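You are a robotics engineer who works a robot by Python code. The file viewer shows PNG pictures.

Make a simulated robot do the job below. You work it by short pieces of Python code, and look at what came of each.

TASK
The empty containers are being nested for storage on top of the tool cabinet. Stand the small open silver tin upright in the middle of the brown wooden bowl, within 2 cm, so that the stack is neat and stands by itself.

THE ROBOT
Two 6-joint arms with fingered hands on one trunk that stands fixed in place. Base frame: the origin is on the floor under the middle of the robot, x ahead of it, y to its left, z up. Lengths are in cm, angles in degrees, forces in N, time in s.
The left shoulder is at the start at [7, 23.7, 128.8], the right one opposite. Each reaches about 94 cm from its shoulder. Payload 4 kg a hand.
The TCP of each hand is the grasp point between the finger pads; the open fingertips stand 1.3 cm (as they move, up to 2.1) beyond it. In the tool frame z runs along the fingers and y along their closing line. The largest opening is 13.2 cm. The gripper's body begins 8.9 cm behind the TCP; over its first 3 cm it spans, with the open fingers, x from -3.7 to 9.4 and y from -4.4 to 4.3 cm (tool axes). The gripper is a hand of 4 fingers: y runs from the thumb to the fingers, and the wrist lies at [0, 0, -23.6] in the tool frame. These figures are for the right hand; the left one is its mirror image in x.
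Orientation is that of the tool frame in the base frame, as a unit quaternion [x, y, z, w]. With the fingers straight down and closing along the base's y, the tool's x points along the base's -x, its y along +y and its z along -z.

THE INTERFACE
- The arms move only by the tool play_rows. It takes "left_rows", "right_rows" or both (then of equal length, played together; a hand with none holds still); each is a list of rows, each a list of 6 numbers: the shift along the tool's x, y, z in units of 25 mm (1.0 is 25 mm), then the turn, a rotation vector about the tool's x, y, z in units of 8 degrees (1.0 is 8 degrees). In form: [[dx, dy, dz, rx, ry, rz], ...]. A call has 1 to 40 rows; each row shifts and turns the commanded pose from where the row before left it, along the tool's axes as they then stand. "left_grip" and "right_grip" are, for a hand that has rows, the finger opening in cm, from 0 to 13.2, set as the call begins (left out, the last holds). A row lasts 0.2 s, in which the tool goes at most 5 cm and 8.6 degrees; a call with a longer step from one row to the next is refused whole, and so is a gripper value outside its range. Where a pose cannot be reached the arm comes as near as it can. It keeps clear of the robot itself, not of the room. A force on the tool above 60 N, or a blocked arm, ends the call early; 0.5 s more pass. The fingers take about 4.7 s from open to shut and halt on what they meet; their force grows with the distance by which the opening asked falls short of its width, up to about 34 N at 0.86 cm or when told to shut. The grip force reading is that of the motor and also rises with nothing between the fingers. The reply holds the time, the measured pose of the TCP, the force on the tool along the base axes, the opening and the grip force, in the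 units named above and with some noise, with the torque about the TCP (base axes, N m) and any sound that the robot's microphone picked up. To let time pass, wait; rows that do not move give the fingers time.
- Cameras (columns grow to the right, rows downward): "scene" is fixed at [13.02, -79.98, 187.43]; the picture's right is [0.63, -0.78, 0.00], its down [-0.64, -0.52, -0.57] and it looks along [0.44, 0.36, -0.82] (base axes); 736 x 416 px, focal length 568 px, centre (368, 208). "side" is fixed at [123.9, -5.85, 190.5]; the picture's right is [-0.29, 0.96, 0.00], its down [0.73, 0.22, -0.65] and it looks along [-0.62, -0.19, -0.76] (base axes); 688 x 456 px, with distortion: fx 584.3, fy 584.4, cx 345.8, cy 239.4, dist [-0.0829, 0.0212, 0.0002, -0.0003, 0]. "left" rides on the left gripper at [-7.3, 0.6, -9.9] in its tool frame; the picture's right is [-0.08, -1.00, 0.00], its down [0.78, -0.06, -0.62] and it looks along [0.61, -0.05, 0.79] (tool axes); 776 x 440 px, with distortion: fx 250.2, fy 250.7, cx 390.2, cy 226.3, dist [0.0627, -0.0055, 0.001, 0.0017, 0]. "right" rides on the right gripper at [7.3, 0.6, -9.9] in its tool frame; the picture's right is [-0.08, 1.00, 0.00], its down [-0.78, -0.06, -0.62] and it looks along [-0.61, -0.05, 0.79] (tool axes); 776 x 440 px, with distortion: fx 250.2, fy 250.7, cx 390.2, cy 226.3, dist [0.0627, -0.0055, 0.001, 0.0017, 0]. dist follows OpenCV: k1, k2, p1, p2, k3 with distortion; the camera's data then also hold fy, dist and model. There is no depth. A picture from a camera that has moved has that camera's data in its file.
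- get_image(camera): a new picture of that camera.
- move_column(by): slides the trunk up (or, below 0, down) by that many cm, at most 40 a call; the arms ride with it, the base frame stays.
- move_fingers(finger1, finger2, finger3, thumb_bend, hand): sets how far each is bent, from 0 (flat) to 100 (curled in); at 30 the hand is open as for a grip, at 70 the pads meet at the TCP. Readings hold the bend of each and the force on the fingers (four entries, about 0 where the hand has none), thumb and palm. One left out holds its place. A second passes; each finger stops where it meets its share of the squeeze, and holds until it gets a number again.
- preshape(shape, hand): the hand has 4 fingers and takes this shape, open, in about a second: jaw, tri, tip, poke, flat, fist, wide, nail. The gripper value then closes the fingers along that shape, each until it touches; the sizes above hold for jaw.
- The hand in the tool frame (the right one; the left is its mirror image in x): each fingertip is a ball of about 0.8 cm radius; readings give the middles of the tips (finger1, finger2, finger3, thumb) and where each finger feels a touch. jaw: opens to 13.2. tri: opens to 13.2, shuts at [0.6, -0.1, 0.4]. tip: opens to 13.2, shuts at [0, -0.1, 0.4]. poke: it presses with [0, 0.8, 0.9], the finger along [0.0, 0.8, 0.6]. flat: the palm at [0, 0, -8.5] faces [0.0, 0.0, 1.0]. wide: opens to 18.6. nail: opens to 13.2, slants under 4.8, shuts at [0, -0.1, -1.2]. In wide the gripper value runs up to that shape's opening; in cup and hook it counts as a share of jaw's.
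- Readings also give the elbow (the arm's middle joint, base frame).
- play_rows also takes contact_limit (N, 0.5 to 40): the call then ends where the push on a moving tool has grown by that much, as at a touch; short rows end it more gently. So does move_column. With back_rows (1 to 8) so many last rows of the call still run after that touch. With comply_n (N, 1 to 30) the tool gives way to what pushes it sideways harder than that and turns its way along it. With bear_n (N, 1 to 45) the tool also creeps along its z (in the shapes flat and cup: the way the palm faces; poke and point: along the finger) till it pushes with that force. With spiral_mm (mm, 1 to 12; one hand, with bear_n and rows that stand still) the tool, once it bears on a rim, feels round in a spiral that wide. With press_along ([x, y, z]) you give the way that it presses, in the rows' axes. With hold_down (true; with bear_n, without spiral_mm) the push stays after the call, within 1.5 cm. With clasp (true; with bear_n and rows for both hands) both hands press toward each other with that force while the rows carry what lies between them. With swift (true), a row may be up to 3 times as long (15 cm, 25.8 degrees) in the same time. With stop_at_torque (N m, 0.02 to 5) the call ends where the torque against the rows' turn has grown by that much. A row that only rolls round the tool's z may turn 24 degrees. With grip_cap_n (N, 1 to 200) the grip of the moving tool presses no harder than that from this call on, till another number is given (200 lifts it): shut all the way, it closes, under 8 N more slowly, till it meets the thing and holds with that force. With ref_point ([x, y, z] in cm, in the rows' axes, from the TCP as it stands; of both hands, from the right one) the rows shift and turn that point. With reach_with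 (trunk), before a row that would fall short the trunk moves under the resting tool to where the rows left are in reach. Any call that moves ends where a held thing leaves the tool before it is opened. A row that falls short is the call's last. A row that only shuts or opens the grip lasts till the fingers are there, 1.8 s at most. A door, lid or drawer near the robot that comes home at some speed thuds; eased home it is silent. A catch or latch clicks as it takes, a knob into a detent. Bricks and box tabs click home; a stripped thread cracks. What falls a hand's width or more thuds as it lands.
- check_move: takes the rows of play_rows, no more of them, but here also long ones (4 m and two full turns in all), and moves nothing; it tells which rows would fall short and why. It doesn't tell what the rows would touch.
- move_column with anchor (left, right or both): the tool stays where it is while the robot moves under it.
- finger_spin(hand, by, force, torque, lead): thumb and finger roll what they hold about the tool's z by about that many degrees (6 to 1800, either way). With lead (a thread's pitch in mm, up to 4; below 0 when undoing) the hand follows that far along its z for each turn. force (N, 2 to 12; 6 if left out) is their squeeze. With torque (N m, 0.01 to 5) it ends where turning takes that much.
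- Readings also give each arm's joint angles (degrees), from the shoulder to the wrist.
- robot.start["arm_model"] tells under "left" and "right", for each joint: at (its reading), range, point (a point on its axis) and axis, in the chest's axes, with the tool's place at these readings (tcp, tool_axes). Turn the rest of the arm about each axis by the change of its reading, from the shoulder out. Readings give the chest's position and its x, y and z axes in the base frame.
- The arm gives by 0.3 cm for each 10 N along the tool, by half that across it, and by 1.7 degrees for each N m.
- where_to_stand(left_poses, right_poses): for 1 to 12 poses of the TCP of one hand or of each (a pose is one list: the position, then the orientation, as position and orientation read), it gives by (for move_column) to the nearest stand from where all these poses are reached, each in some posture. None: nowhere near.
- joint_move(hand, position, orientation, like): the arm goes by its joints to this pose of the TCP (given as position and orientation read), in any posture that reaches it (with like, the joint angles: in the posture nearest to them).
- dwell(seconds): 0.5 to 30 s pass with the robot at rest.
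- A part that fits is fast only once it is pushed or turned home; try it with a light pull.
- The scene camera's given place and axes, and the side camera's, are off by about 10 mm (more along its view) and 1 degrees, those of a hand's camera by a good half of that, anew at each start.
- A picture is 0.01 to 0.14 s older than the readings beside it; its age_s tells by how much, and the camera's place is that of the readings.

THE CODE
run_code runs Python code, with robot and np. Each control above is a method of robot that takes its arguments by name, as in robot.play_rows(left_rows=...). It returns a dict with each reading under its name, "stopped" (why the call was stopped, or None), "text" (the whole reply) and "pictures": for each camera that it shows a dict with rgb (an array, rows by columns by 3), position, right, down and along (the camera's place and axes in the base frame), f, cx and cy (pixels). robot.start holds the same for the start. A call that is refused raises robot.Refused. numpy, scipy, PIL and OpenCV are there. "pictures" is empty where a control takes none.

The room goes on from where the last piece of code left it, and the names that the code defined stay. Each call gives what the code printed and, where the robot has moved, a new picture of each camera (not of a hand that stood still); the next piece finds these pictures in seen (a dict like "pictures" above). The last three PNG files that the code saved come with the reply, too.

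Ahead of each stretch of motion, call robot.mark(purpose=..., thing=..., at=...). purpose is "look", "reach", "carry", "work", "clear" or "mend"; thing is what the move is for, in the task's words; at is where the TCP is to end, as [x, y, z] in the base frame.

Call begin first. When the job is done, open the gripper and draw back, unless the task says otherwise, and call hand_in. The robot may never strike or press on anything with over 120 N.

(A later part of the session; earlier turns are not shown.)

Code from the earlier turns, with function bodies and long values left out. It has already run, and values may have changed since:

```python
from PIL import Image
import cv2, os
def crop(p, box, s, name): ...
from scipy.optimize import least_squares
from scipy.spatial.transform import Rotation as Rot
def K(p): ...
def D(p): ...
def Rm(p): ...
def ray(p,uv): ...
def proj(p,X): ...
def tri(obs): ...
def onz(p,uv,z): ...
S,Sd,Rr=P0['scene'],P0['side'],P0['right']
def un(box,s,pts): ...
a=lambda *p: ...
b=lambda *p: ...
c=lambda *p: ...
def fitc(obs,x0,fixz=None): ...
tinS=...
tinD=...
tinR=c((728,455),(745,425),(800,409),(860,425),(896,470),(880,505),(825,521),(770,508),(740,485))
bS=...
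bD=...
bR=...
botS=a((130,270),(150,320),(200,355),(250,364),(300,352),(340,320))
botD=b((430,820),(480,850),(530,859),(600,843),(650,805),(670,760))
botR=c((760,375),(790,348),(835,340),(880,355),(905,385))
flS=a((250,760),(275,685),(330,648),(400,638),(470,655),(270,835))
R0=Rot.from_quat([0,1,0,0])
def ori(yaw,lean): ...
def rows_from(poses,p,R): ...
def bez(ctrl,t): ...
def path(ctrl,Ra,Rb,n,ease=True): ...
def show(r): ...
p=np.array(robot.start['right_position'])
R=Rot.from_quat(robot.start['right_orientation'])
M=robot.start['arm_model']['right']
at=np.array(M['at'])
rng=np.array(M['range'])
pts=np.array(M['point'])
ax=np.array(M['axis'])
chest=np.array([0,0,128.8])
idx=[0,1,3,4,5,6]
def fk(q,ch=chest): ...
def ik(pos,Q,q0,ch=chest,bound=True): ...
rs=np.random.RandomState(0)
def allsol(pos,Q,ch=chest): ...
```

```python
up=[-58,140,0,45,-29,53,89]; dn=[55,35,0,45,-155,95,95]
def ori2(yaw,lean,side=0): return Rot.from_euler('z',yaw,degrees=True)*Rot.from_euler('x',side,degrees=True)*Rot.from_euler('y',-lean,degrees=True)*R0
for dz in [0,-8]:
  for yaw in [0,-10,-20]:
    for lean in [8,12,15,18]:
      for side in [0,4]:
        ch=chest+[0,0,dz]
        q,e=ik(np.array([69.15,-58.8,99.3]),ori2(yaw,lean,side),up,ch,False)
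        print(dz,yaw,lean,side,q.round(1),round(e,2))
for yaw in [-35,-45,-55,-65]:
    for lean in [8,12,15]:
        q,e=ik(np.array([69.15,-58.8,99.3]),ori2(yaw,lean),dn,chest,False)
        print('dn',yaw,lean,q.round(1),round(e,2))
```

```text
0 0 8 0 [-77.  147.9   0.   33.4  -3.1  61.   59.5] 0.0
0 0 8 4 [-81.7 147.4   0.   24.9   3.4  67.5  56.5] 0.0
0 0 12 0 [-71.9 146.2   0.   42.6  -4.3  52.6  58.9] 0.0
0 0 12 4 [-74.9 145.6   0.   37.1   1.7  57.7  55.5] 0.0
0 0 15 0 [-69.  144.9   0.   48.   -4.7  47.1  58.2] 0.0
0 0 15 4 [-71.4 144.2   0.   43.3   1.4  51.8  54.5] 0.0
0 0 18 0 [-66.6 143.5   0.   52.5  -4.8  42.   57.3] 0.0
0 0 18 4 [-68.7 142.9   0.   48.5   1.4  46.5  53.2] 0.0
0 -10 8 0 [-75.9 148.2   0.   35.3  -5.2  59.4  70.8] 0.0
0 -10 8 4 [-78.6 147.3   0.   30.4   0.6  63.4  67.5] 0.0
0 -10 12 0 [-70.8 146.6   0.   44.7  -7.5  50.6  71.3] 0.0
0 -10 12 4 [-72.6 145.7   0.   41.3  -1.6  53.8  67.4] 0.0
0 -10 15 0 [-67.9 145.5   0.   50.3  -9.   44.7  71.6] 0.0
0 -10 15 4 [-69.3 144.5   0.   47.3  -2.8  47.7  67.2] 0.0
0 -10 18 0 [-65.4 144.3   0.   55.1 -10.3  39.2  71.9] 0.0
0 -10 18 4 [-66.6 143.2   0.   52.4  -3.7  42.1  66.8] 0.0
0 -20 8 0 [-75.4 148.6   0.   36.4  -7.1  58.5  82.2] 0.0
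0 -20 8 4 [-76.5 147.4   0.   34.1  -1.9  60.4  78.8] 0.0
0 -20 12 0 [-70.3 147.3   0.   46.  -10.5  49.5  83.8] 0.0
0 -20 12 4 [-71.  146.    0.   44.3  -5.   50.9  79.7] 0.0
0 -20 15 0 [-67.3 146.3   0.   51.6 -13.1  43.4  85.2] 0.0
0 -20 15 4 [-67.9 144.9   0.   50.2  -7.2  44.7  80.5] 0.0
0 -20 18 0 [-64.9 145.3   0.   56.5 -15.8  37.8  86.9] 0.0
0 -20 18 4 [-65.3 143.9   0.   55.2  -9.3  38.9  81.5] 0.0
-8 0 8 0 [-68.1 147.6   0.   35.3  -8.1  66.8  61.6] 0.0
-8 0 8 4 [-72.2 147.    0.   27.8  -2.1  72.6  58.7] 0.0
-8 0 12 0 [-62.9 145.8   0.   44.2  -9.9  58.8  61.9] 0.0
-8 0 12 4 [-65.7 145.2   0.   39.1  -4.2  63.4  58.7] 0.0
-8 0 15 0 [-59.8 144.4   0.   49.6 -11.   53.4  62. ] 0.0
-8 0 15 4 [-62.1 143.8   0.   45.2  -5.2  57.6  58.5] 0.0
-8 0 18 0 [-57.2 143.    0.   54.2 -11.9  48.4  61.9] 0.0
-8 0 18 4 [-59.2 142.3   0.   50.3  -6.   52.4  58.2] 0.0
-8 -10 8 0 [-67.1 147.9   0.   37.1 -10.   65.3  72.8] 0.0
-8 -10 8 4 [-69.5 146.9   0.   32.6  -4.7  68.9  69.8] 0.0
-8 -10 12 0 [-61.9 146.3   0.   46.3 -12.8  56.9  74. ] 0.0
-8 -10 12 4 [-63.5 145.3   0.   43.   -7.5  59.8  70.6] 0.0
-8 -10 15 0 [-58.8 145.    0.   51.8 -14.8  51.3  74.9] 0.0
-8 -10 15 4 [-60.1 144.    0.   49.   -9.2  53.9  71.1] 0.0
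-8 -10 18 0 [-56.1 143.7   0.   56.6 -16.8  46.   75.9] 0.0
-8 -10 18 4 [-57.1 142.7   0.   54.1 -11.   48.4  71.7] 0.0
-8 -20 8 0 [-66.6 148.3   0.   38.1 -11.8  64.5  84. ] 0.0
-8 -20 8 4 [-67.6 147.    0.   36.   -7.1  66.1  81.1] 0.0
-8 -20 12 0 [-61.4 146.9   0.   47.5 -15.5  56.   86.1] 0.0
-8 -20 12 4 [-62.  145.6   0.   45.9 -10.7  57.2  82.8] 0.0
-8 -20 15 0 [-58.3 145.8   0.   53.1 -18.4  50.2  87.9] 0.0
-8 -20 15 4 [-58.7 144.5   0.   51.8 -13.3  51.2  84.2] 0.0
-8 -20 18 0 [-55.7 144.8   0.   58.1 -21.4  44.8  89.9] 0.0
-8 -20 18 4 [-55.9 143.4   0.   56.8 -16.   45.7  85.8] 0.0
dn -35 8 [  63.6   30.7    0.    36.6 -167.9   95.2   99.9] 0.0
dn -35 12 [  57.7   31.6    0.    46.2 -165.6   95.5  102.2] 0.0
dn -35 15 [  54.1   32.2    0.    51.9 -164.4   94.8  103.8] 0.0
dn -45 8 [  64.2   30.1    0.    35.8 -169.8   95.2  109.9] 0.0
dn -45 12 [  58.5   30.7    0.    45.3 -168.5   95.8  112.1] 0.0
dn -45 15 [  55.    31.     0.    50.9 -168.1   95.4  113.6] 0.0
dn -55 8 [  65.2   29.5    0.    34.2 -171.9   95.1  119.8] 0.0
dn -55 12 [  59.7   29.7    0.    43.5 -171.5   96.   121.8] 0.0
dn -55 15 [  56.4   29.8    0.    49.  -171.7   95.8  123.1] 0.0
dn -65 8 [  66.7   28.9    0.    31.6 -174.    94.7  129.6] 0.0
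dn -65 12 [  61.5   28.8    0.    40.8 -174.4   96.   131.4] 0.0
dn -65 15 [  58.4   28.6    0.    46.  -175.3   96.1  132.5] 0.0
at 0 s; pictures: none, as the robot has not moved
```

```python
for yaw in [-5,-15,-25]:
  for lean in [8,10,12]:
    for side in [0,2,4]:
        o=[]
        for pos in [[69.15,-58.8,99.5],[68,-60,103],[64,-64.5,107],[54.2,-75,107]]:
            q,e=ik(np.array(pos),ori2(yaw,lean,side),dn,chest,False);o.append(q)
        print(yaw,lean,side,o[0].round(1),[round(q[4],1) for q in o[1:]],[round(q[3],1) for q in o[1:]])
hov=np.array([66.5,-58.5,108.5])
for yaw,lean,side in [(-15,12,3),(-15,12,5)]:
    qh,e=ik(hov,ori2(yaw,lean,side),dn,chest,False);print(qh.round(1))
for t in np.linspace(0,1,11):
    a_,B,el=fk(at+(qh-at)*t);print(round(t,1),a_.round(1),B.as_matrix()[:,2].round(2),B.as_matrix()[:,1].round(2),el.round(0))
```

```text
-5 8 0 [  64.6   32.     0.    34.6 -163.6   94.8   68.9] [np.float64(-162.7), np.float64(-159.1), np.float64(-148.3)] [np.float64(38.7), np.float64(43.4), np.float64(43.2)]
-5 8 2 [  66.1   32.4    0.    31.6 -162.3   94.2   68.1] [np.float64(-161.4), np.float64(-158.1), np.float64(-148.8)] [np.float64(36.1), np.float64(40.8), np.float64(39.8)]
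-5 8 4 [  68.    32.8    0.    28.1 -161.3   93.4   67.1] [np.float64(-160.3), np.float64(-157.3), np.float64(-149.8)] [np.float64(33.1), np.float64(38.0), np.float64(35.8)]
-5 10 0 [  61.4   32.8    0.    39.6 -160.9   95.1   70.1] [np.float64(-160.0), np.float64(-156.0), np.float64(-143.9)] [np.float64(43.1), np.float64(47.2), np.float64(46.4)]
-5 10 2 [  62.6   33.2    0.    37.2 -159.5   94.7   69.4] [np.float64(-158.6), np.float64(-154.8), np.float64(-144.2)] [np.float64(40.9), np.float64(44.8), np.float64(43.3)]
-5 10 4 [  64.    33.6    0.    34.5 -158.1   94.3   68.6] [np.float64(-157.2), np.float64(-153.8), np.float64(-144.8)] [np.float64(38.4), np.float64(42.3), np.float64(39.8)]
-5 12 0 [  58.6   33.7    0.    43.9 -158.5   94.9   71.2] [np.float64(-157.5), np.float64(-152.9), np.float64(-139.6)] [np.float64(47.0), np.float64(50.5), np.float64(49.3)]
-5 12 2 [  59.6   34.1    0.    41.8 -156.9   94.6   70.6] [np.float64(-155.9), np.float64(-151.7), np.float64(-139.7)] [np.float64(45.0), np.float64(48.4), np.float64(46.4)]
-5 12 4 [  60.7   34.5    0.    39.5 -155.3   94.3   70. ] [np.float64(-154.4), np.float64(-150.5), np.float64(-140.1)] [np.float64(42.8), np.float64(46.1), np.float64(43.3)]
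-15 8 0 [  63.8   31.7    0.    36.1 -164.7   95.1   79.4] [np.float64(-163.9), np.float64(-160.1), np.float64(-148.4)] [np.float64(40.0), np.float64(44.8), np.float64(45.2)]
-15 8 2 [  64.6   32.2    0.    34.4 -162.9   94.7   78.9] [np.float64(-162.0), np.float64(-158.4), np.float64(-147.9)] [np.float64(38.5), np.float64(43.1), np.float64(42.7)]
-15 8 4 [  65.5   32.7    0.    32.6 -161.1   94.3   78.4] [np.float64(-160.3), np.float64(-156.9), np.float64(-147.7)] [np.float64(36.8), np.float64(41.3), np.float64(39.8)]
-15 10 0 [  60.6   32.4    0.    41.2 -162.5   95.3   80.6] [np.float64(-161.6), np.float64(-157.3), np.float64(-144.2)] [np.float64(44.6), np.float64(48.8), np.float64(48.7)]
-15 10 2 [  61.2   33.     0.    39.8 -160.5   95.    80.3] [np.float64(-159.6), np.float64(-155.5), np.float64(-143.5)] [np.float64(43.3), np.float64(47.3), np.float64(46.4)]
-15 10 4 [  61.9   33.5    0.    38.3 -158.6   94.7   79.8] [np.float64(-157.7), np.float64(-153.9), np.float64(-143.0)] [np.float64(41.8), np.float64(45.6), np.float64(43.9)]
-15 12 0 [  57.8   33.1    0.    45.5 -160.5   95.1   81.8] [np.float64(-159.4), np.float64(-154.7), np.float64(-140.1)] [np.float64(48.6), np.float64(52.4), np.float64(51.9)]
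-15 12 2 [  58.3   33.7    0.    44.3 -158.4   94.8   81.5] [np.float64(-157.4), np.float64(-152.8), np.float64(-139.3)] [np.float64(47.4), np.float64(50.9), np.float64(49.8)]
-15 12 4 [  58.8   34.3    0.    43.  -156.4   94.6   81.2] [np.float64(-155.4), np.float64(-151.0), np.float64(-138.6)] [np.float64(46.1), np.float64(49.4), np.float64(47.4)]
-25 8 0 [  63.5   31.2    0.    36.8 -166.2   95.3   89.7] [np.float64(-165.3), np.float64(-161.4), np.float64(-149.1)] [np.float64(40.7), np.float64(45.7), np.float64(46.7)]
-25 8 2 [  63.6   31.9    0.    36.2 -163.9   95.1   89.5] [np.float64(-163.1), np.float64(-159.3), np.float64(-147.8)] [np.float64(40.2), np.float64(44.8), np.float64(44.9)]
-25 8 4 [  63.8   32.6    0.    35.6 -161.7   94.8   89.3] [np.float64(-160.8), np.float64(-157.1), np.float64(-146.6)] [np.float64(39.5), np.float64(43.9), np.float64(43.1)]
-25 10 0 [  60.4   31.8    0.    41.9 -164.5   95.6   90.9] [np.float64(-163.5), np.float64(-159.1), np.float64(-145.2)] [np.float64(45.4), np.float64(49.8), np.float64(50.4)]
-25 10 2 [  60.4   32.5    0.    41.5 -162.1   95.3   90.8] [np.float64(-161.1), np.float64(-156.8), np.float64(-143.7)] [np.float64(44.9), np.float64(49.0), np.float64(48.8)]
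-25 10 4 [  60.4   33.2    0.    41.  -159.8   95.    90.7] [np.float64(-158.8), np.float64(-154.6), np.float64(-142.3)] [np.float64(44.3), np.float64(48.1), np.float64(47.1)]
-25 12 0 [  57.6   32.4    0.    46.3 -162.9   95.4   92.1] [np.float64(-161.9), np.float64(-156.9), np.float64(-141.5)] [np.float64(49.4), np.float64(53.5), np.float64(53.8)]
-25 12 2 [  57.6   33.1    0.    45.9 -160.5   95.1   92.1] [np.float64(-159.4), np.float64(-154.6), np.float64(-139.8)] [np.float64(49.0), np.float64(52.7), np.float64(52.3)]
-25 12 4 [  57.6   33.8    0.    45.5 -158.1   94.7   92.1] [np.float64(-157.0), np.float64(-152.3), np.float64(-138.3)] [np.float64(48.5), np.float64(51.9), np.float64(50.8)]
[  59.7   37.3    0.    56.3 -154.7  108.2   84.5]
[  60.    37.9    0.    55.3 -152.5  107.9   84.7]
0.0 [ 37.6 -40.5 123.4] [ 0. -0. -1.] [-0.  1. -0.] [  6. -53. 149.]
0.1 [ 41.9 -45.6 125.7] [ 0.17 -0.01 -0.98] [ 0.    1.   -0.01] [  5. -56. 145.]
0.2 [ 45.3 -50.9 127.4] [ 0.31 -0.02 -0.95] [ 0.04  1.   -0.01] [  6. -58. 140.]
0.3 [ 48.  -56.2 128. ] [ 0.41 -0.04 -0.91] [ 0.09  1.   -0.01] [  7. -59. 135.]
0.4 [ 50.3 -61.  127.3] [ 0.47 -0.07 -0.88] [0.16 0.99 0.01] [ 10. -60. 130.]
0.5 [ 52.5 -64.8 125.3] [ 0.5  -0.08 -0.86] [0.22 0.97 0.04] [ 13. -59. 126.]
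0.6 [ 54.9 -67.2 122.2] [ 0.49 -0.08 -0.87] [0.27 0.96 0.07] [ 16. -58. 123.]
0.7 [ 57.5 -67.7 118.5] [ 0.46 -0.06 -0.89] [0.3  0.95 0.09] [ 20. -56. 120.]
0.8 [ 60.5 -66.4 114.6] [ 0.4  -0.03 -0.92] [0.31 0.94 0.1 ] [ 25. -53. 118.]
0.9 [ 63.6 -63.3 111.1] [ 0.32  0.   -0.95] [0.3  0.95 0.1 ] [ 29. -50. 117.]
1.0 [ 66.5 -58.5 108.5] [ 0.22  0.03 -0.97] [0.26 0.96 0.09] [ 33. -46. 117.]
at 0 s; pictures: none, as the robot has not moved
```

```python
Qg=ori2(-15,10,1)
hov=np.array([67.6,-58.55,108.8])
qh,e=ik(hov,Qg,dn);print(qh.round(1),e)
robot.mark(purpose='reach',thing='small open silver tin',at=[69.15,-58.8,99.6])
r=robot.joint_move(hand='right',position=hov.tolist(),orientation=Qg.as_quat().tolist(),like=qh.tolist())
print(r['text'])
```

```text
[  64.7   34.5    0.    49.5 -161.5  107.6   81.7] 5.4508127168828997e-14
time: 5.5
left_position: [69.94, 23.62, 97.43]
left_orientation: [0.0, 1.0, 0.0, 0.0]
left_contact_force: [0.3, -0.5, 0.7]
left_torque: [0.0, 0.0, 0.0]
left_gripper_width: 13.17
left_grip_force: 0.0
left_shape: jaw
left_bend: [30.0, 30.0, 30.0, 30.0]
left_finger forces: [0.0, 0.0, 0.1, 0.0, 0.1, 0.1]
left_fingertips: [[-2.36, 7.45, 0.47], [0.06, 7.38, 0.5], [2.23, 7.4, 0.54], [-0.01, -7.56, 0.41]]
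left_joint angles: [53.0, -0.1, 0.0, 61.7, -0.1, -114.7, 90.0]
left_elbow: [37.53, 23.6, 109.74]
right_position: [67.65, -58.55, 108.93]
right_orientation: [0.131, 0.987, -0.003, 0.089]
right_contact_force: [0.3, -0.7, -0.2]
right_torque: [0.03, 0.02, 0.05]
right_gripper_width: 13.2
right_grip_force: 0.0
right_shape: jaw
right_bend: [30.0, 30.0, 30.0, 30.0]
right_finger forces: [0.0, 0.1, 0.1, 0.0, 0.0, 0.0]
right_fingertips: [[2.35, 7.32, 0.58], [-0.02, 7.47, 0.5], [-2.29, 7.41, 0.54], [-0.03, -7.5, 0.46]]
right_joint angles: [64.5, 34.6, 0.0, 50.2, -161.3, 107.9, 81.9]
right_elbow: [35.11, -44.08, 118.71]
trunk travel left (down, up): [-77.1, 16.9]
chest position: [0.0, -0.03, 128.83]
chest axes: [[1.0, 0.0, -0.0003], [0.0, 1.0, 0.0001], [0.0003, -0.0001, 1.0]]
at 6 s; pictures: scene, right, side
```

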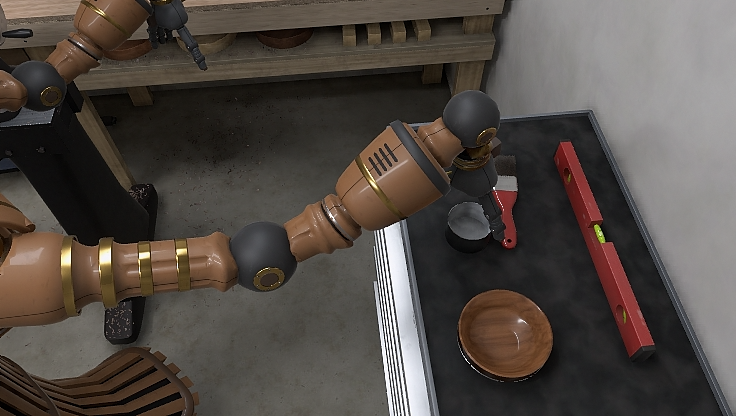

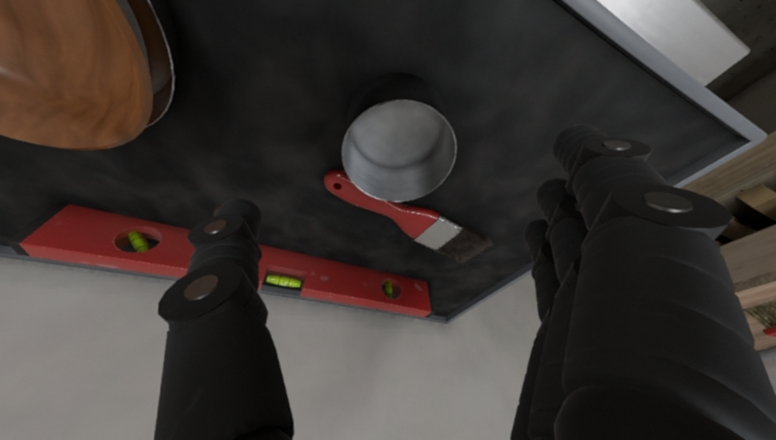

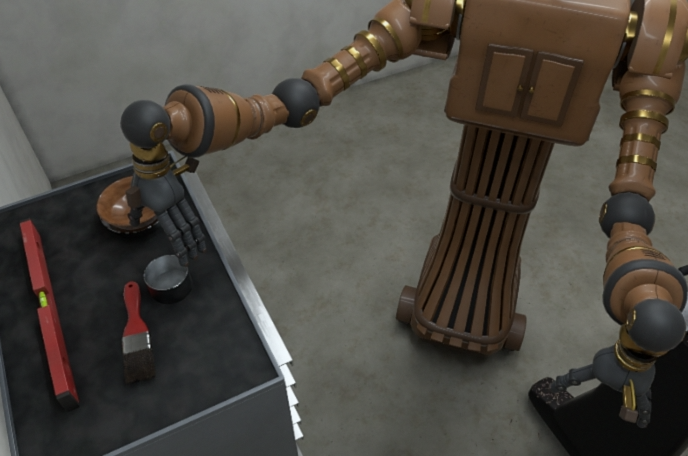

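```python
P1=dict(seen);H1=P1['right'];r1=r
def cropg(p,box,s,name,g=0.6):
    im=((p['rgb']/255.)**g*255).astype(np.uint8)
    im=Image.fromarray(im).crop(box);im.resize((im.width*s,im.height*s),Image.BICUBIC).save(name)
cropg(H1,(310,60,480,220),6,'a.png')
cropg(H1,(0,0,200,170),5,'b.png')
A=Image.fromarray(((P1['scene']['rgb']/255.)**0.6*255).astype(np.uint8)).crop((435,170,535,270)).resize((700,700),Image.BICUBIC)
B=Image.fromarray(((P1['side']['rgb']/255.)**0.6*255).astype(np.uint8)).crop((115,195,215,295)).resize((700,700),Image.BICUBIC)
Image.fromarray(np.hstack([A,B])).save('c.png')
print({k:v for k,v in H1.items() if k!='rgb'})
tips=np.array(r['right_position'])+Rot.from_quat(r['right_orientation']).apply(r['right_fingertips'])
print(tips,proj(H1,tips),(proj(S,tips)-[435,170]+.5)*7,(proj(Sd,tips)-[115,195]+.5)*7+[700,0])
```

```text
{'position': array([ 59.2 , -55.8 , 117.34]), 'right': array([0.3327, 0.9425, 0.031 ]), 'down': array([ 0.6232, -0.2444,  0.7429]), 'along': array([ 0.7078, -0.2278, -0.6687]), 'f': 250.2, 'cx': 390.2, 'cy': 226.3, 'fy': 250.7, 'dist': array([ 0.0627, -0.0055,  0.001 ,  0.0017,  0.    ]), 'model': 'radial', 'age_s': 0.029}
[[ 67.41771147 -50.89163661 108.07162232]
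 [ 69.69363037 -51.35650561 108.57151228]
 [ 71.84111575 -52.00184416 108.93199071]
 [ 65.81410832 -65.81346717 108.35203246]] [[557.91421725 156.0932592 ]
 [544.98123403 204.21247263]
 [530.52740289 239.50710863]
 [242.7156028  224.25940259]] [[ -5.46486599  70.30327877]
 [ 63.74082285  11.47745006]
 [134.76041011 -36.79113895]
 [476.6568887  422.73965071]] [[1296.70389717  399.82182186]
 [1237.70769517  449.11621298]
 [1174.03261829  497.85847421]
 [ 826.90006404  225.21838007]]
at 6 s; pictures: a.png, b.png, c.png
```

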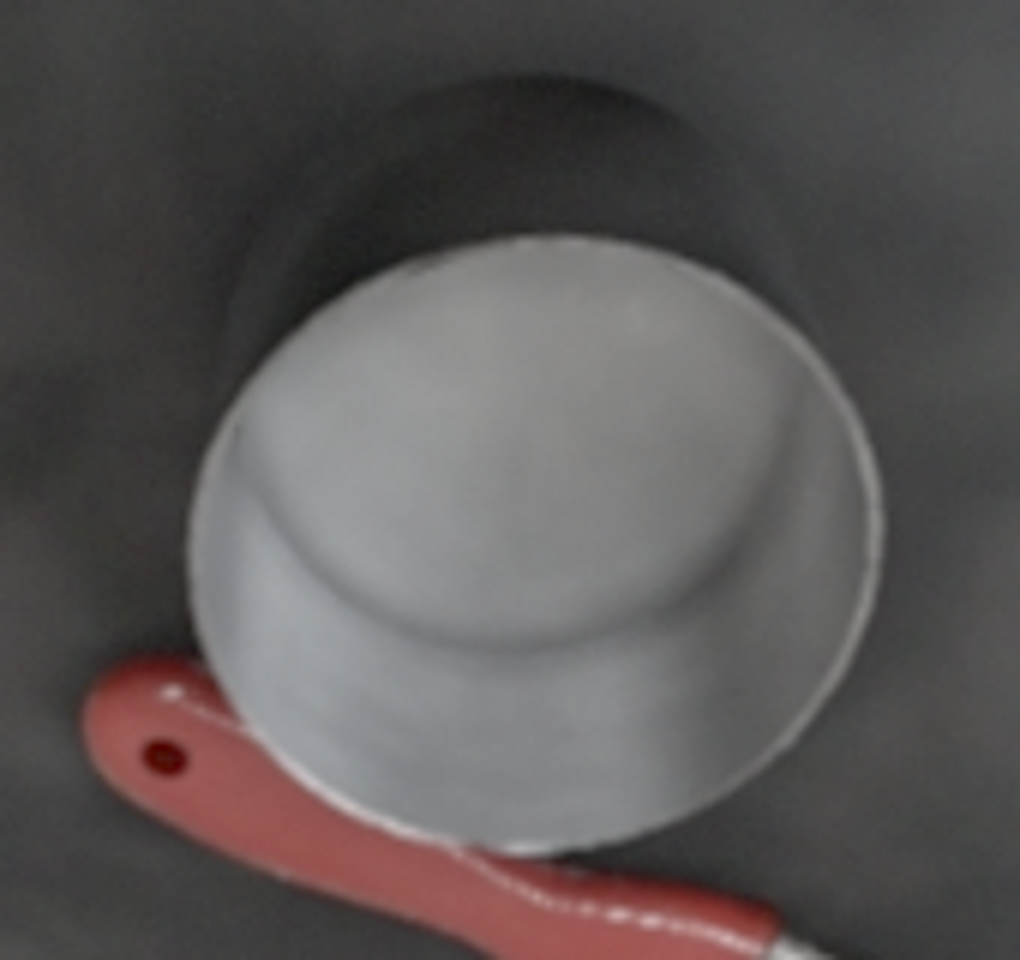

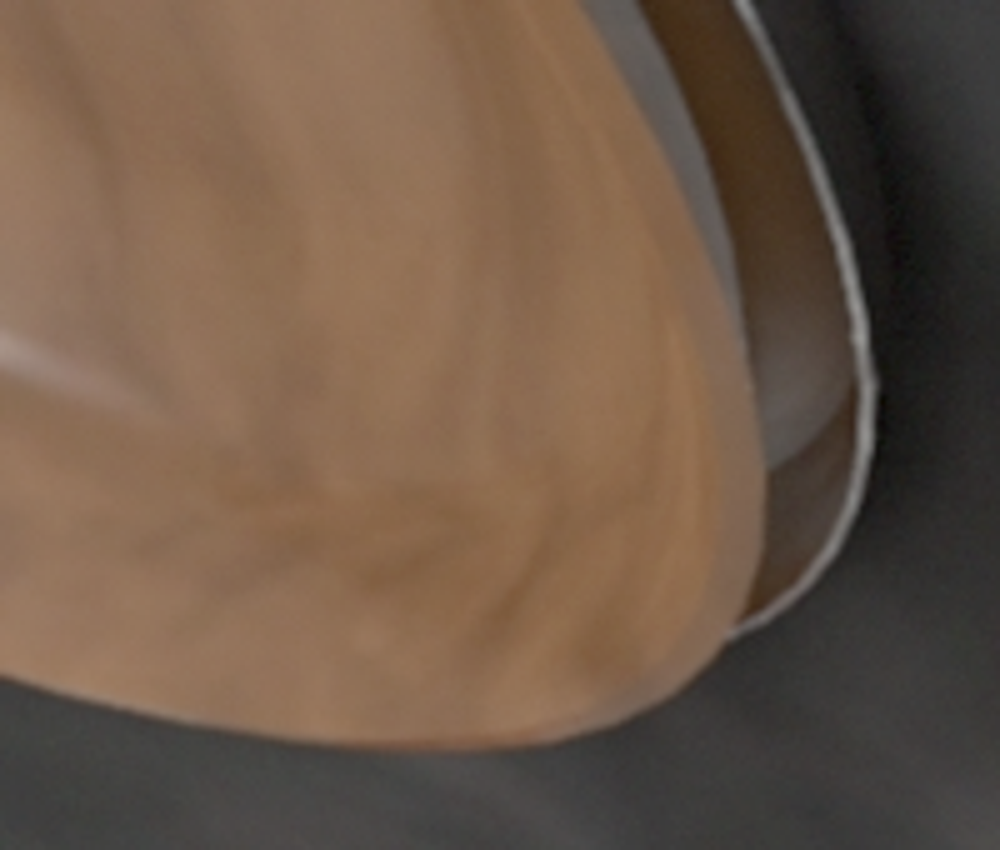

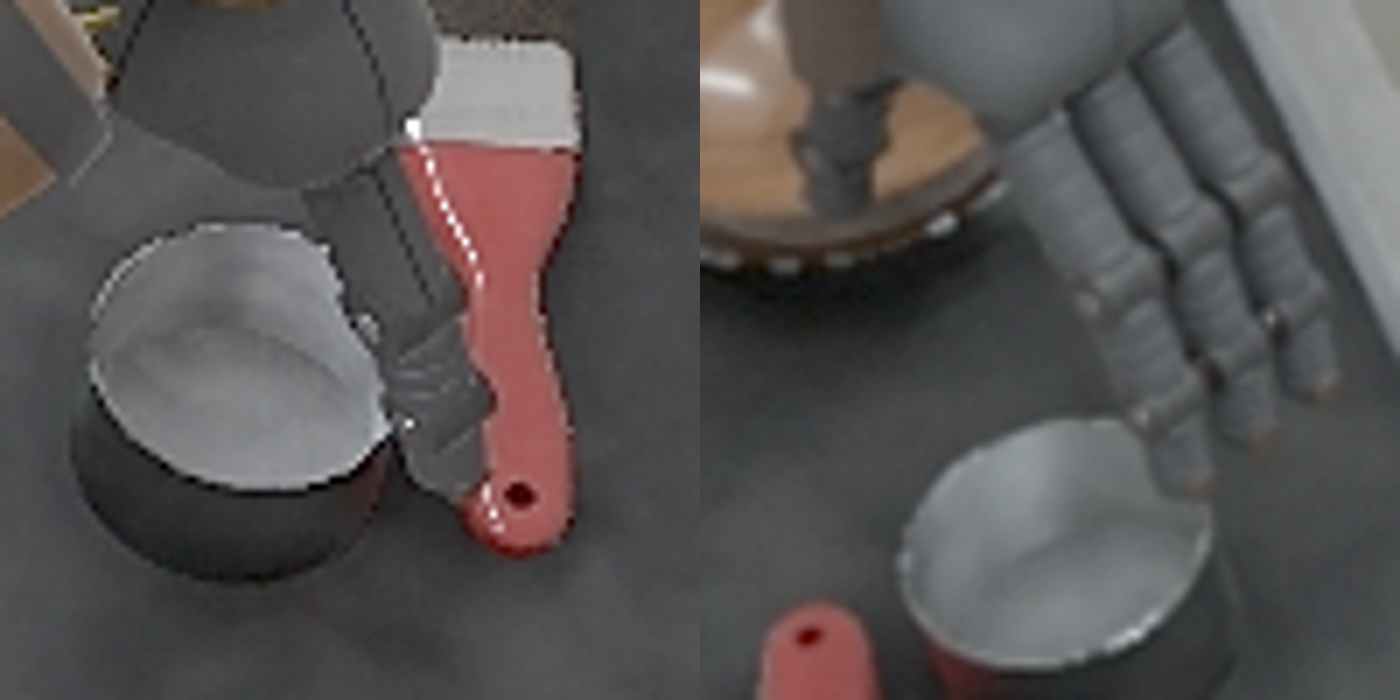

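```python
h=lambda *p:un((310,60),6,p); hb=lambda *p:un((0,0),5,p)
tinH=h((188,550),(215,430),(290,332),(410,258),(550,234),(680,256),(790,322),(860,420),(884,530),(860,650),(780,757),(650,830),(510,856),(370,828),(270,758),(205,655))
botH=h((400,112),(460,84),(540,72),(620,86),(700,132))
bH=hb((0,678),(150,715),(300,743),(450,750),(560,740),(660,700),(730,635),(763,550),(764,450),(745,350),(705,230),(650,120),(582,0))
def adj(p,d,hand=False):
    q=dict(p);R_=Rm(p)
    u,_,vt=np.linalg.svd(R_);R_=u@vt
    q['position']=p['position']+R_.T@d[:3]
    N=Rot.from_rotvec(d[3:],degrees=True).as_matrix()@R_
    q['right'],q['down'],q['along']=N;return q
def cres(p,pts_,c,rad):
    o=[]
    for uv in pts_:
        X=onz(p,uv,c[2]);v=X[:2]-c[:2];u=v/np.linalg.norm(v)
        Y=np.r_[c[:2]+u*rad,c[2]];T=np.r_[-u[1],u[0],0]
        y=proj(p,[Y,Y+0.01*T]);t=y[1]-y[0];t/=np.linalg.norm(t)
        e_=np.array(uv)-y[0];o.append(t[0]*e_[1]-t[1]*e_[0])
    return np.array(o)
tips0=np.array(robot.start['right_position'])+Rot.from_quat(robot.start['right_orientation']).apply(robot.start['right_fingertips'])
sd=lambda *p:un((115,195),7,[(x-700,y) for x,y in p]); sc=lambda *p:un((435,170),7,p)
def BA(x,extra=None):
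    s_,d_,h0,h1=adj(S,x[0:6]),adj(Sd,x[6:12]),adj(Rr,x[12:18]),adj(H1,x[12:18])
    t,tr,zb=x[18:21],x[21],x[22];bw,br=x[23:26],x[26];hole=x[27:30]
    o=[x[0:6]/[.7,.7,1.2,.7,.7,.7],x[6:12]/[.7,.7,1.2,.7,.7,.7],x[12:18]/[.4,.4,.6,.4,.4,.4]]
    for p_,q_ in [(s_,tinS),(d_,tinD),(h0,tinR),(h1,tinH)]: o.append(cres(p_,q_,t,tr)/0.7)
    for p_,q_ in [(s_,botS),(d_,botD),(h0,botR),(h1,botH)]: o.append(cres(p_,q_,np.r_[t[:2],zb],x[30])/1.2)
    for p_,q_,w in [(s_,bS,.7),(d_,bD,.7),(h0,bR,.7),(h1,bH,1.5)]: o.append(cres(p_,q_,bw,br)/w)
    for p_,uv in [(s_,a((447,303))),(d_,b((304,753))),(h0,c((711,456))),(h1,h((165,757)))]: o.append((proj(p_,hole)-uv).ravel()/0.6)
    o.append((proj(d_,tips)-sd((1308,368),(1248,420),(1183,468),(838,190))).ravel()/1)
    o.append((proj(s_,tips[3])-sc((445,465))).ravel()/1)
    o.append((proj(s_,tips0[3])-[(294,245)]).ravel()/1.5)
    o.append((proj(d_,tips0[[2,3]])-[(338.5,110),(269,89.5)]).ravel()/1.5)
    if extra: o+=extra(x)
    return np.concatenate(o)
x0=np.r_[np.zeros(18),69.15,-58.8,101,4.18,96.2,54.2,-75,101.4,7.5,72.1,-65.9,97.6,4.1]
sol=least_squares(BA,x0);X=sol.x
sg=np.sqrt(np.diag(np.linalg.inv(sol.jac.T@sol.jac)))
print(X[:18].reshape(3,6).round(2));print('tin',X[18:23].round(2),X[30].round(2),sg[18:23].round(2));print('bowl',X[23:27].round(2),sg[23:27].round(2));print(X[27:30].round(2),np.sqrt(np.mean(sol.fun**2)))
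print(proj(adj(H1,X[12:18]),tips))
```

```text
[[ 0.36 -0.62 -0.4  -0.21 -0.08  0.03]
 [ 0.21 -0.06  0.01  0.4   0.26  0.28]
 [-0.17  0.35  0.74  0.17  0.04 -0.07]]
tin [ 70.22 -58.68 101.05   4.23  96.46] 4.19 [0.11 0.11 0.16 0.02 0.26]
bowl [ 55.39 -74.85 101.43   7.52] [0.11 0.12 0.17 0.02]
[ 73.19 -65.85  97.5 ] 0.4667202695853447
[[576.08558108 140.39851784]
 [559.71254525 193.88239402]
 [542.5603762  232.43032205]
 [237.37925274 216.22795283]]
at 6 s; pictures: none, as the robot has not moved
```

```python
Sa,Da,H0a,H1a=adj(S,X[0:6]),adj(Sd,X[6:12]),adj(Rr,X[12:18]),adj(H1,X[12:18])
tin=X[18:21].copy();bowl=X[23:26].copy()
def overlay(p,box,s,circs,g=0.7):
    im=((p['rgb']/255.)**g*255).astype(np.uint8)
    im=Image.fromarray(im).crop(box);im=np.array(im.resize((im.width*s,im.height*s),Image.BICUBIC))
    th=np.linspace(0,2*np.pi,48,endpoint=False)
    for (cx,cy,z,rad),col in circs:
        uv=(proj(p,np.c_[cx+rad*np.cos(th),cy+rad*np.sin(th),np.full(len(th),z)])-box[:2]+.5)*s
        for u in uv:
            if np.all(np.abs(u)<1e4): cv2.circle(im,(int(u[0]),int(u[1])),2,col,-1)
    return im
panS=a((190,800),(215,880),(255,928),(320,975),(400,1005),(490,1005),(560,980))
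panD=b((130,370),(170,410),(230,434),(285,437),(350,430),(405,408),(470,370),(515,320),(534,275))
panH=hb((742,0),(800,130),(850,280),(870,400),(850,520),(800,590),(735,635))
s2=least_squares(lambda x:np.r_[cres(Sa,panS,x[:3],x[3]),cres(Da,panD,x[:3],x[3]),cres(H1a,panH,x[:3],x[3])/2],[55,-75,99,7.5]);print('pan',s2.x.round(2),np.std(s2.fun))
pan=s2.x
s3=least_squares(lambda x:cres(Sa,flS,np.r_[bowl[:2],x[0]],x[1]),[98,5]);print('floor ring',s3.x.round(2),np.std(s3.fun))
cs=[((*bowl,X[26]),(0,255,0)),((*bowl[:2],*s3.x),(0,255,255)),((*bowl[:2],97.3,4.2),(255,255,0))]
Image.fromarray(overlay(Sa,(450,280,560,390),8,cs)).save('a.png')
Image.fromarray(overlay(Da,(90,168,180,245),10,cs)).save('b.png')
Image.fromarray(overlay(H0a,(115,175,235,275),8,cs)).save('c.png')
```

```text
pan [ 55.39 -74.86  99.31   7.52] 0.22464709166130878
floor ring [99.13  5.32] 0.5080623686044037
at 6 s; pictures: a.png, b.png, c.png
```

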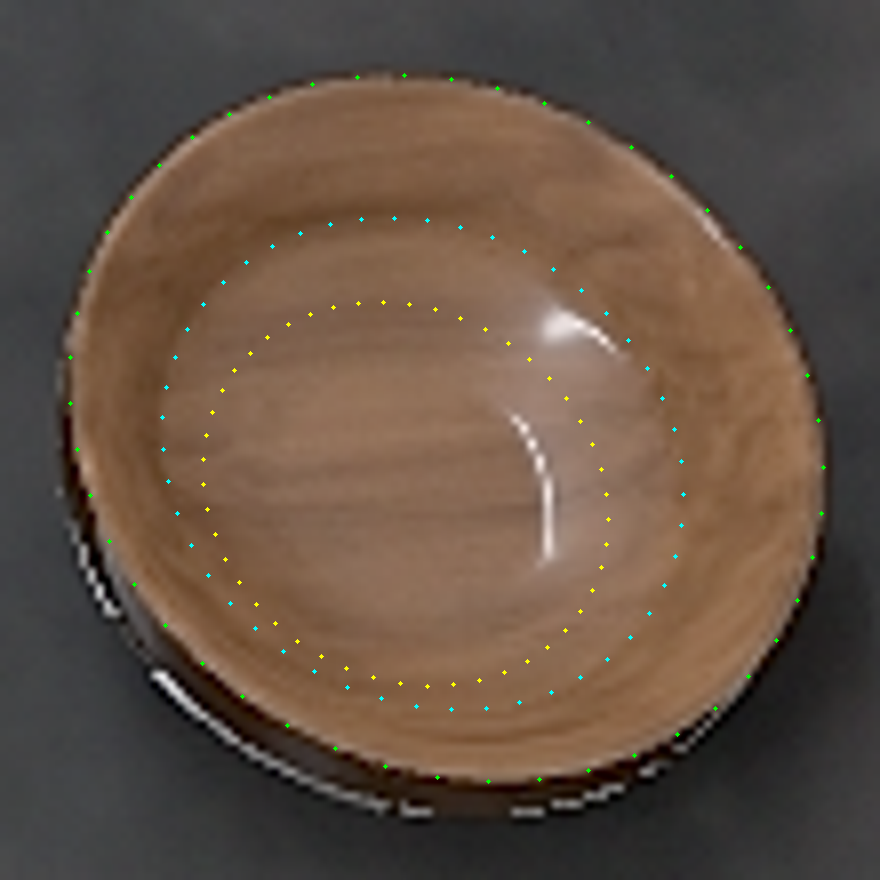

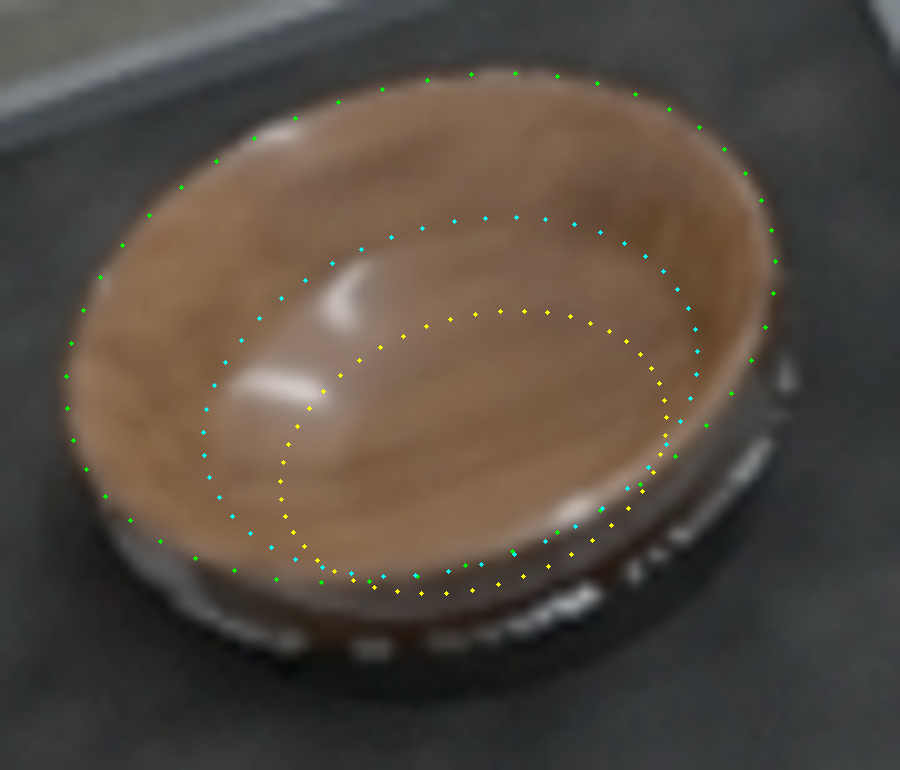

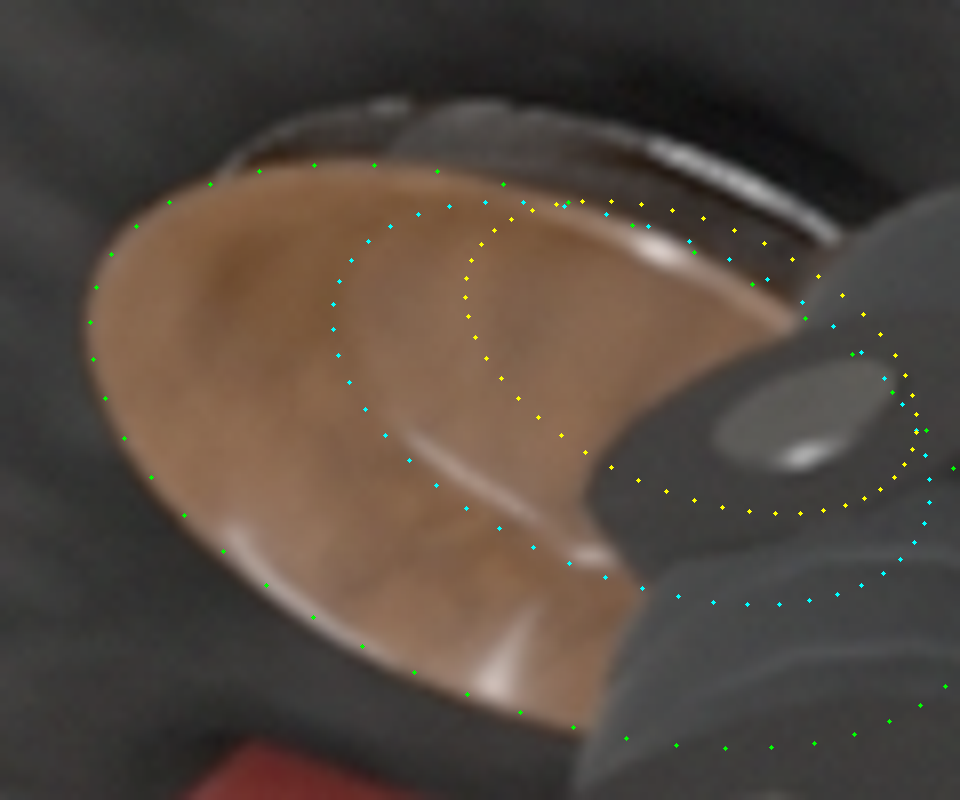

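```python
zt=Qg.as_matrix()[:,2]
G=np.array([tin[0],tin[1],99.15])-1.25*zt
cur=hov.copy()
rows=rows_from(path([cur,G+[-0.4,0,4],G],Qg,Qg,7),cur,Qg)
chk=robot.check_move(right_rows=rows)['text'];print(G,chk)
if 'short' not in chk:
    robot.mark(purpose='reach',thing='small open silver tin',at=G.round(2).tolist())
    r=robot.play_rows(right_rows=rows,right_grip=11.0);cur=G.copy();show(r)
```

```text
[ 70.00522848 -58.64060711 100.3808222 ] every row is in reach
right fingertips at the last pose, as now bent (base frame): [[69.8, -50.9, 99.6], [72.0, -51.5, 100.0], [74.2, -52.1, 100.4], [68.1, -65.9, 99.9]]
stopped None
time 8.1
right_position [70.03, -58.63, 100.32]
right_orientation [0.131, 0.987, -0.004, 0.089]
right_contact_force [-0.2, 0.6, 0.3]
right_torque [-0.04, 0.04, 0.0]
right_gripper_width 11.05
right_grip_force 0.0
right_shape jaw
right_bend [37.0, 37.0, 37.0, 37.0]
right_finger forces [0.1, 0.0, 0.1, 0.0, 0.0, 0.0]
right_fingertips [[2.32, 6.27, 0.51], [-0.03, 6.3, 0.45], [-2.3, 6.26, 0.57], [-0.07, -6.57, 0.34]]
right_joint angles [64.0, 31.9, 0.0, 37.1, -163.4, 94.4, 79.8]
right_elbow [35.74, -42.52, 118.21]
right joints allow a turn about the tool's z of [90.0, -250.0]
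chest position [-0.04, 0.01, 128.83]
at 8 s; pictures: scene, right, side
```

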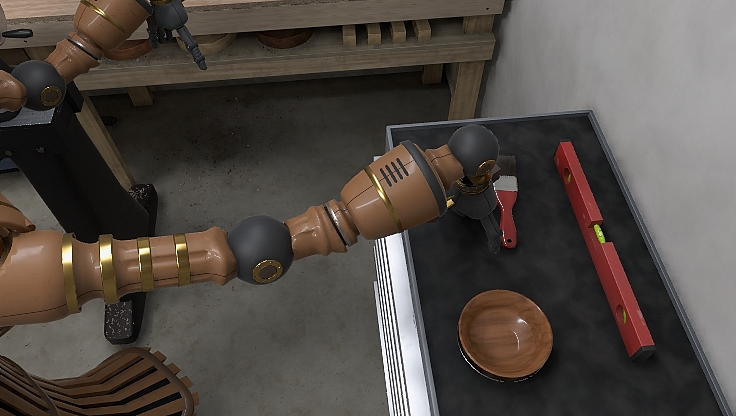

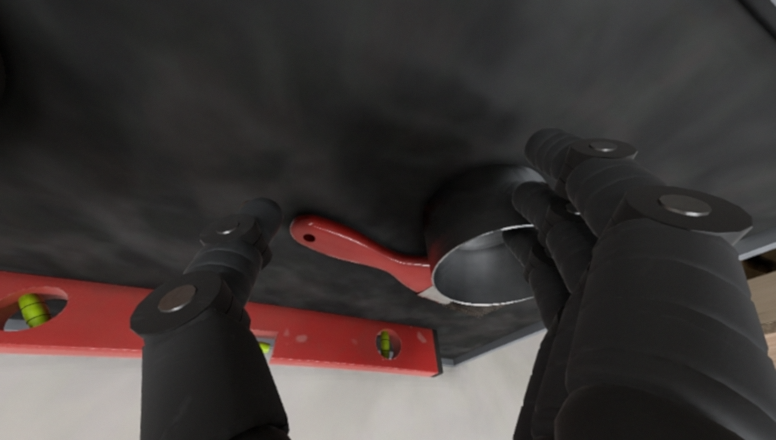

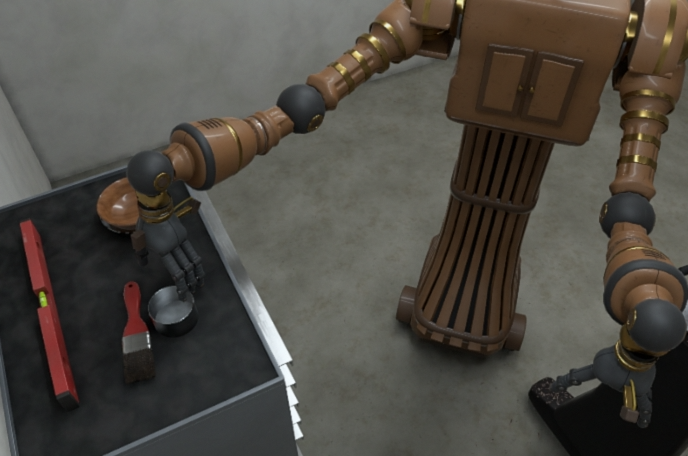

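```python
print(r['text'])
P2=dict(seen);H2=P2['right'];r2=r
cropg(H2,(400,140,600,320),5,'a.png')
cropg(P2['side'],(115,250,225,350),9,'b.png')
cropg(P2['scene'],(425,140,545,270),7,'c.png')
```

```text
time: 8.1
left_position: [69.89, 23.69, 97.58]
left_orientation: [0.0, 1.0, 0.0, 0.0]
left_contact_force: [0.0, 0.0, -0.1]
left_torque: [0.0, -0.02, 0.0]
left_gripper_width: 13.17
left_grip_force: 0.2
left_shape: jaw
left_bend: [30.0, 30.0, 30.0, 30.0]
left_finger forces: [0.0, 0.0, 0.0, 0.0, 0.1, 0.1]
left_fingertips: [[-2.36, 7.45, 0.47], [0.06, 7.38, 0.5], [2.23, 7.4, 0.54], [-0.01, -7.56, 0.41]]
left_joint angles: [53.0, 0.0, 0.0, 61.6, 0.0, -114.6, 90.0]
left_elbow: [37.64, 23.52, 109.68]
right_position: [70.03, -58.63, 100.32]
right_orientation: [0.131, 0.987, -0.004, 0.089]
right_contact_force: [-0.2, 0.6, 0.3]
right_torque: [-0.04, 0.04, 0.0]
right_gripper_width: 11.05
right_grip_force: 0.0
right_shape: jaw
right_bend: [37.0, 37.0, 37.0, 37.0]
right_finger forces: [0.1, 0.0, 0.1, 0.0, 0.0, 0.0]
right_fingertips: [[2.32, 6.27, 0.51], [-0.03, 6.3, 0.45], [-2.3, 6.26, 0.57], [-0.07, -6.57, 0.34]]
right_joint angles: [64.0, 31.9, 0.0, 37.1, -163.4, 94.4, 79.8]
right_elbow: [35.74, -42.52, 118.21]
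right joints allow a turn about the tool's z of: [90.0, -250.0]
trunk travel left (down, up): [-77.1, 16.9]
chest position: [-0.04, 0.01, 128.83]
chest axes: [[1.0, -0.0001, 0.0], [0.0001, 1.0, -0.0002], [0.0, 0.0002, 1.0]]
at 8 s; pictures: a.png, b.png, c.png
```

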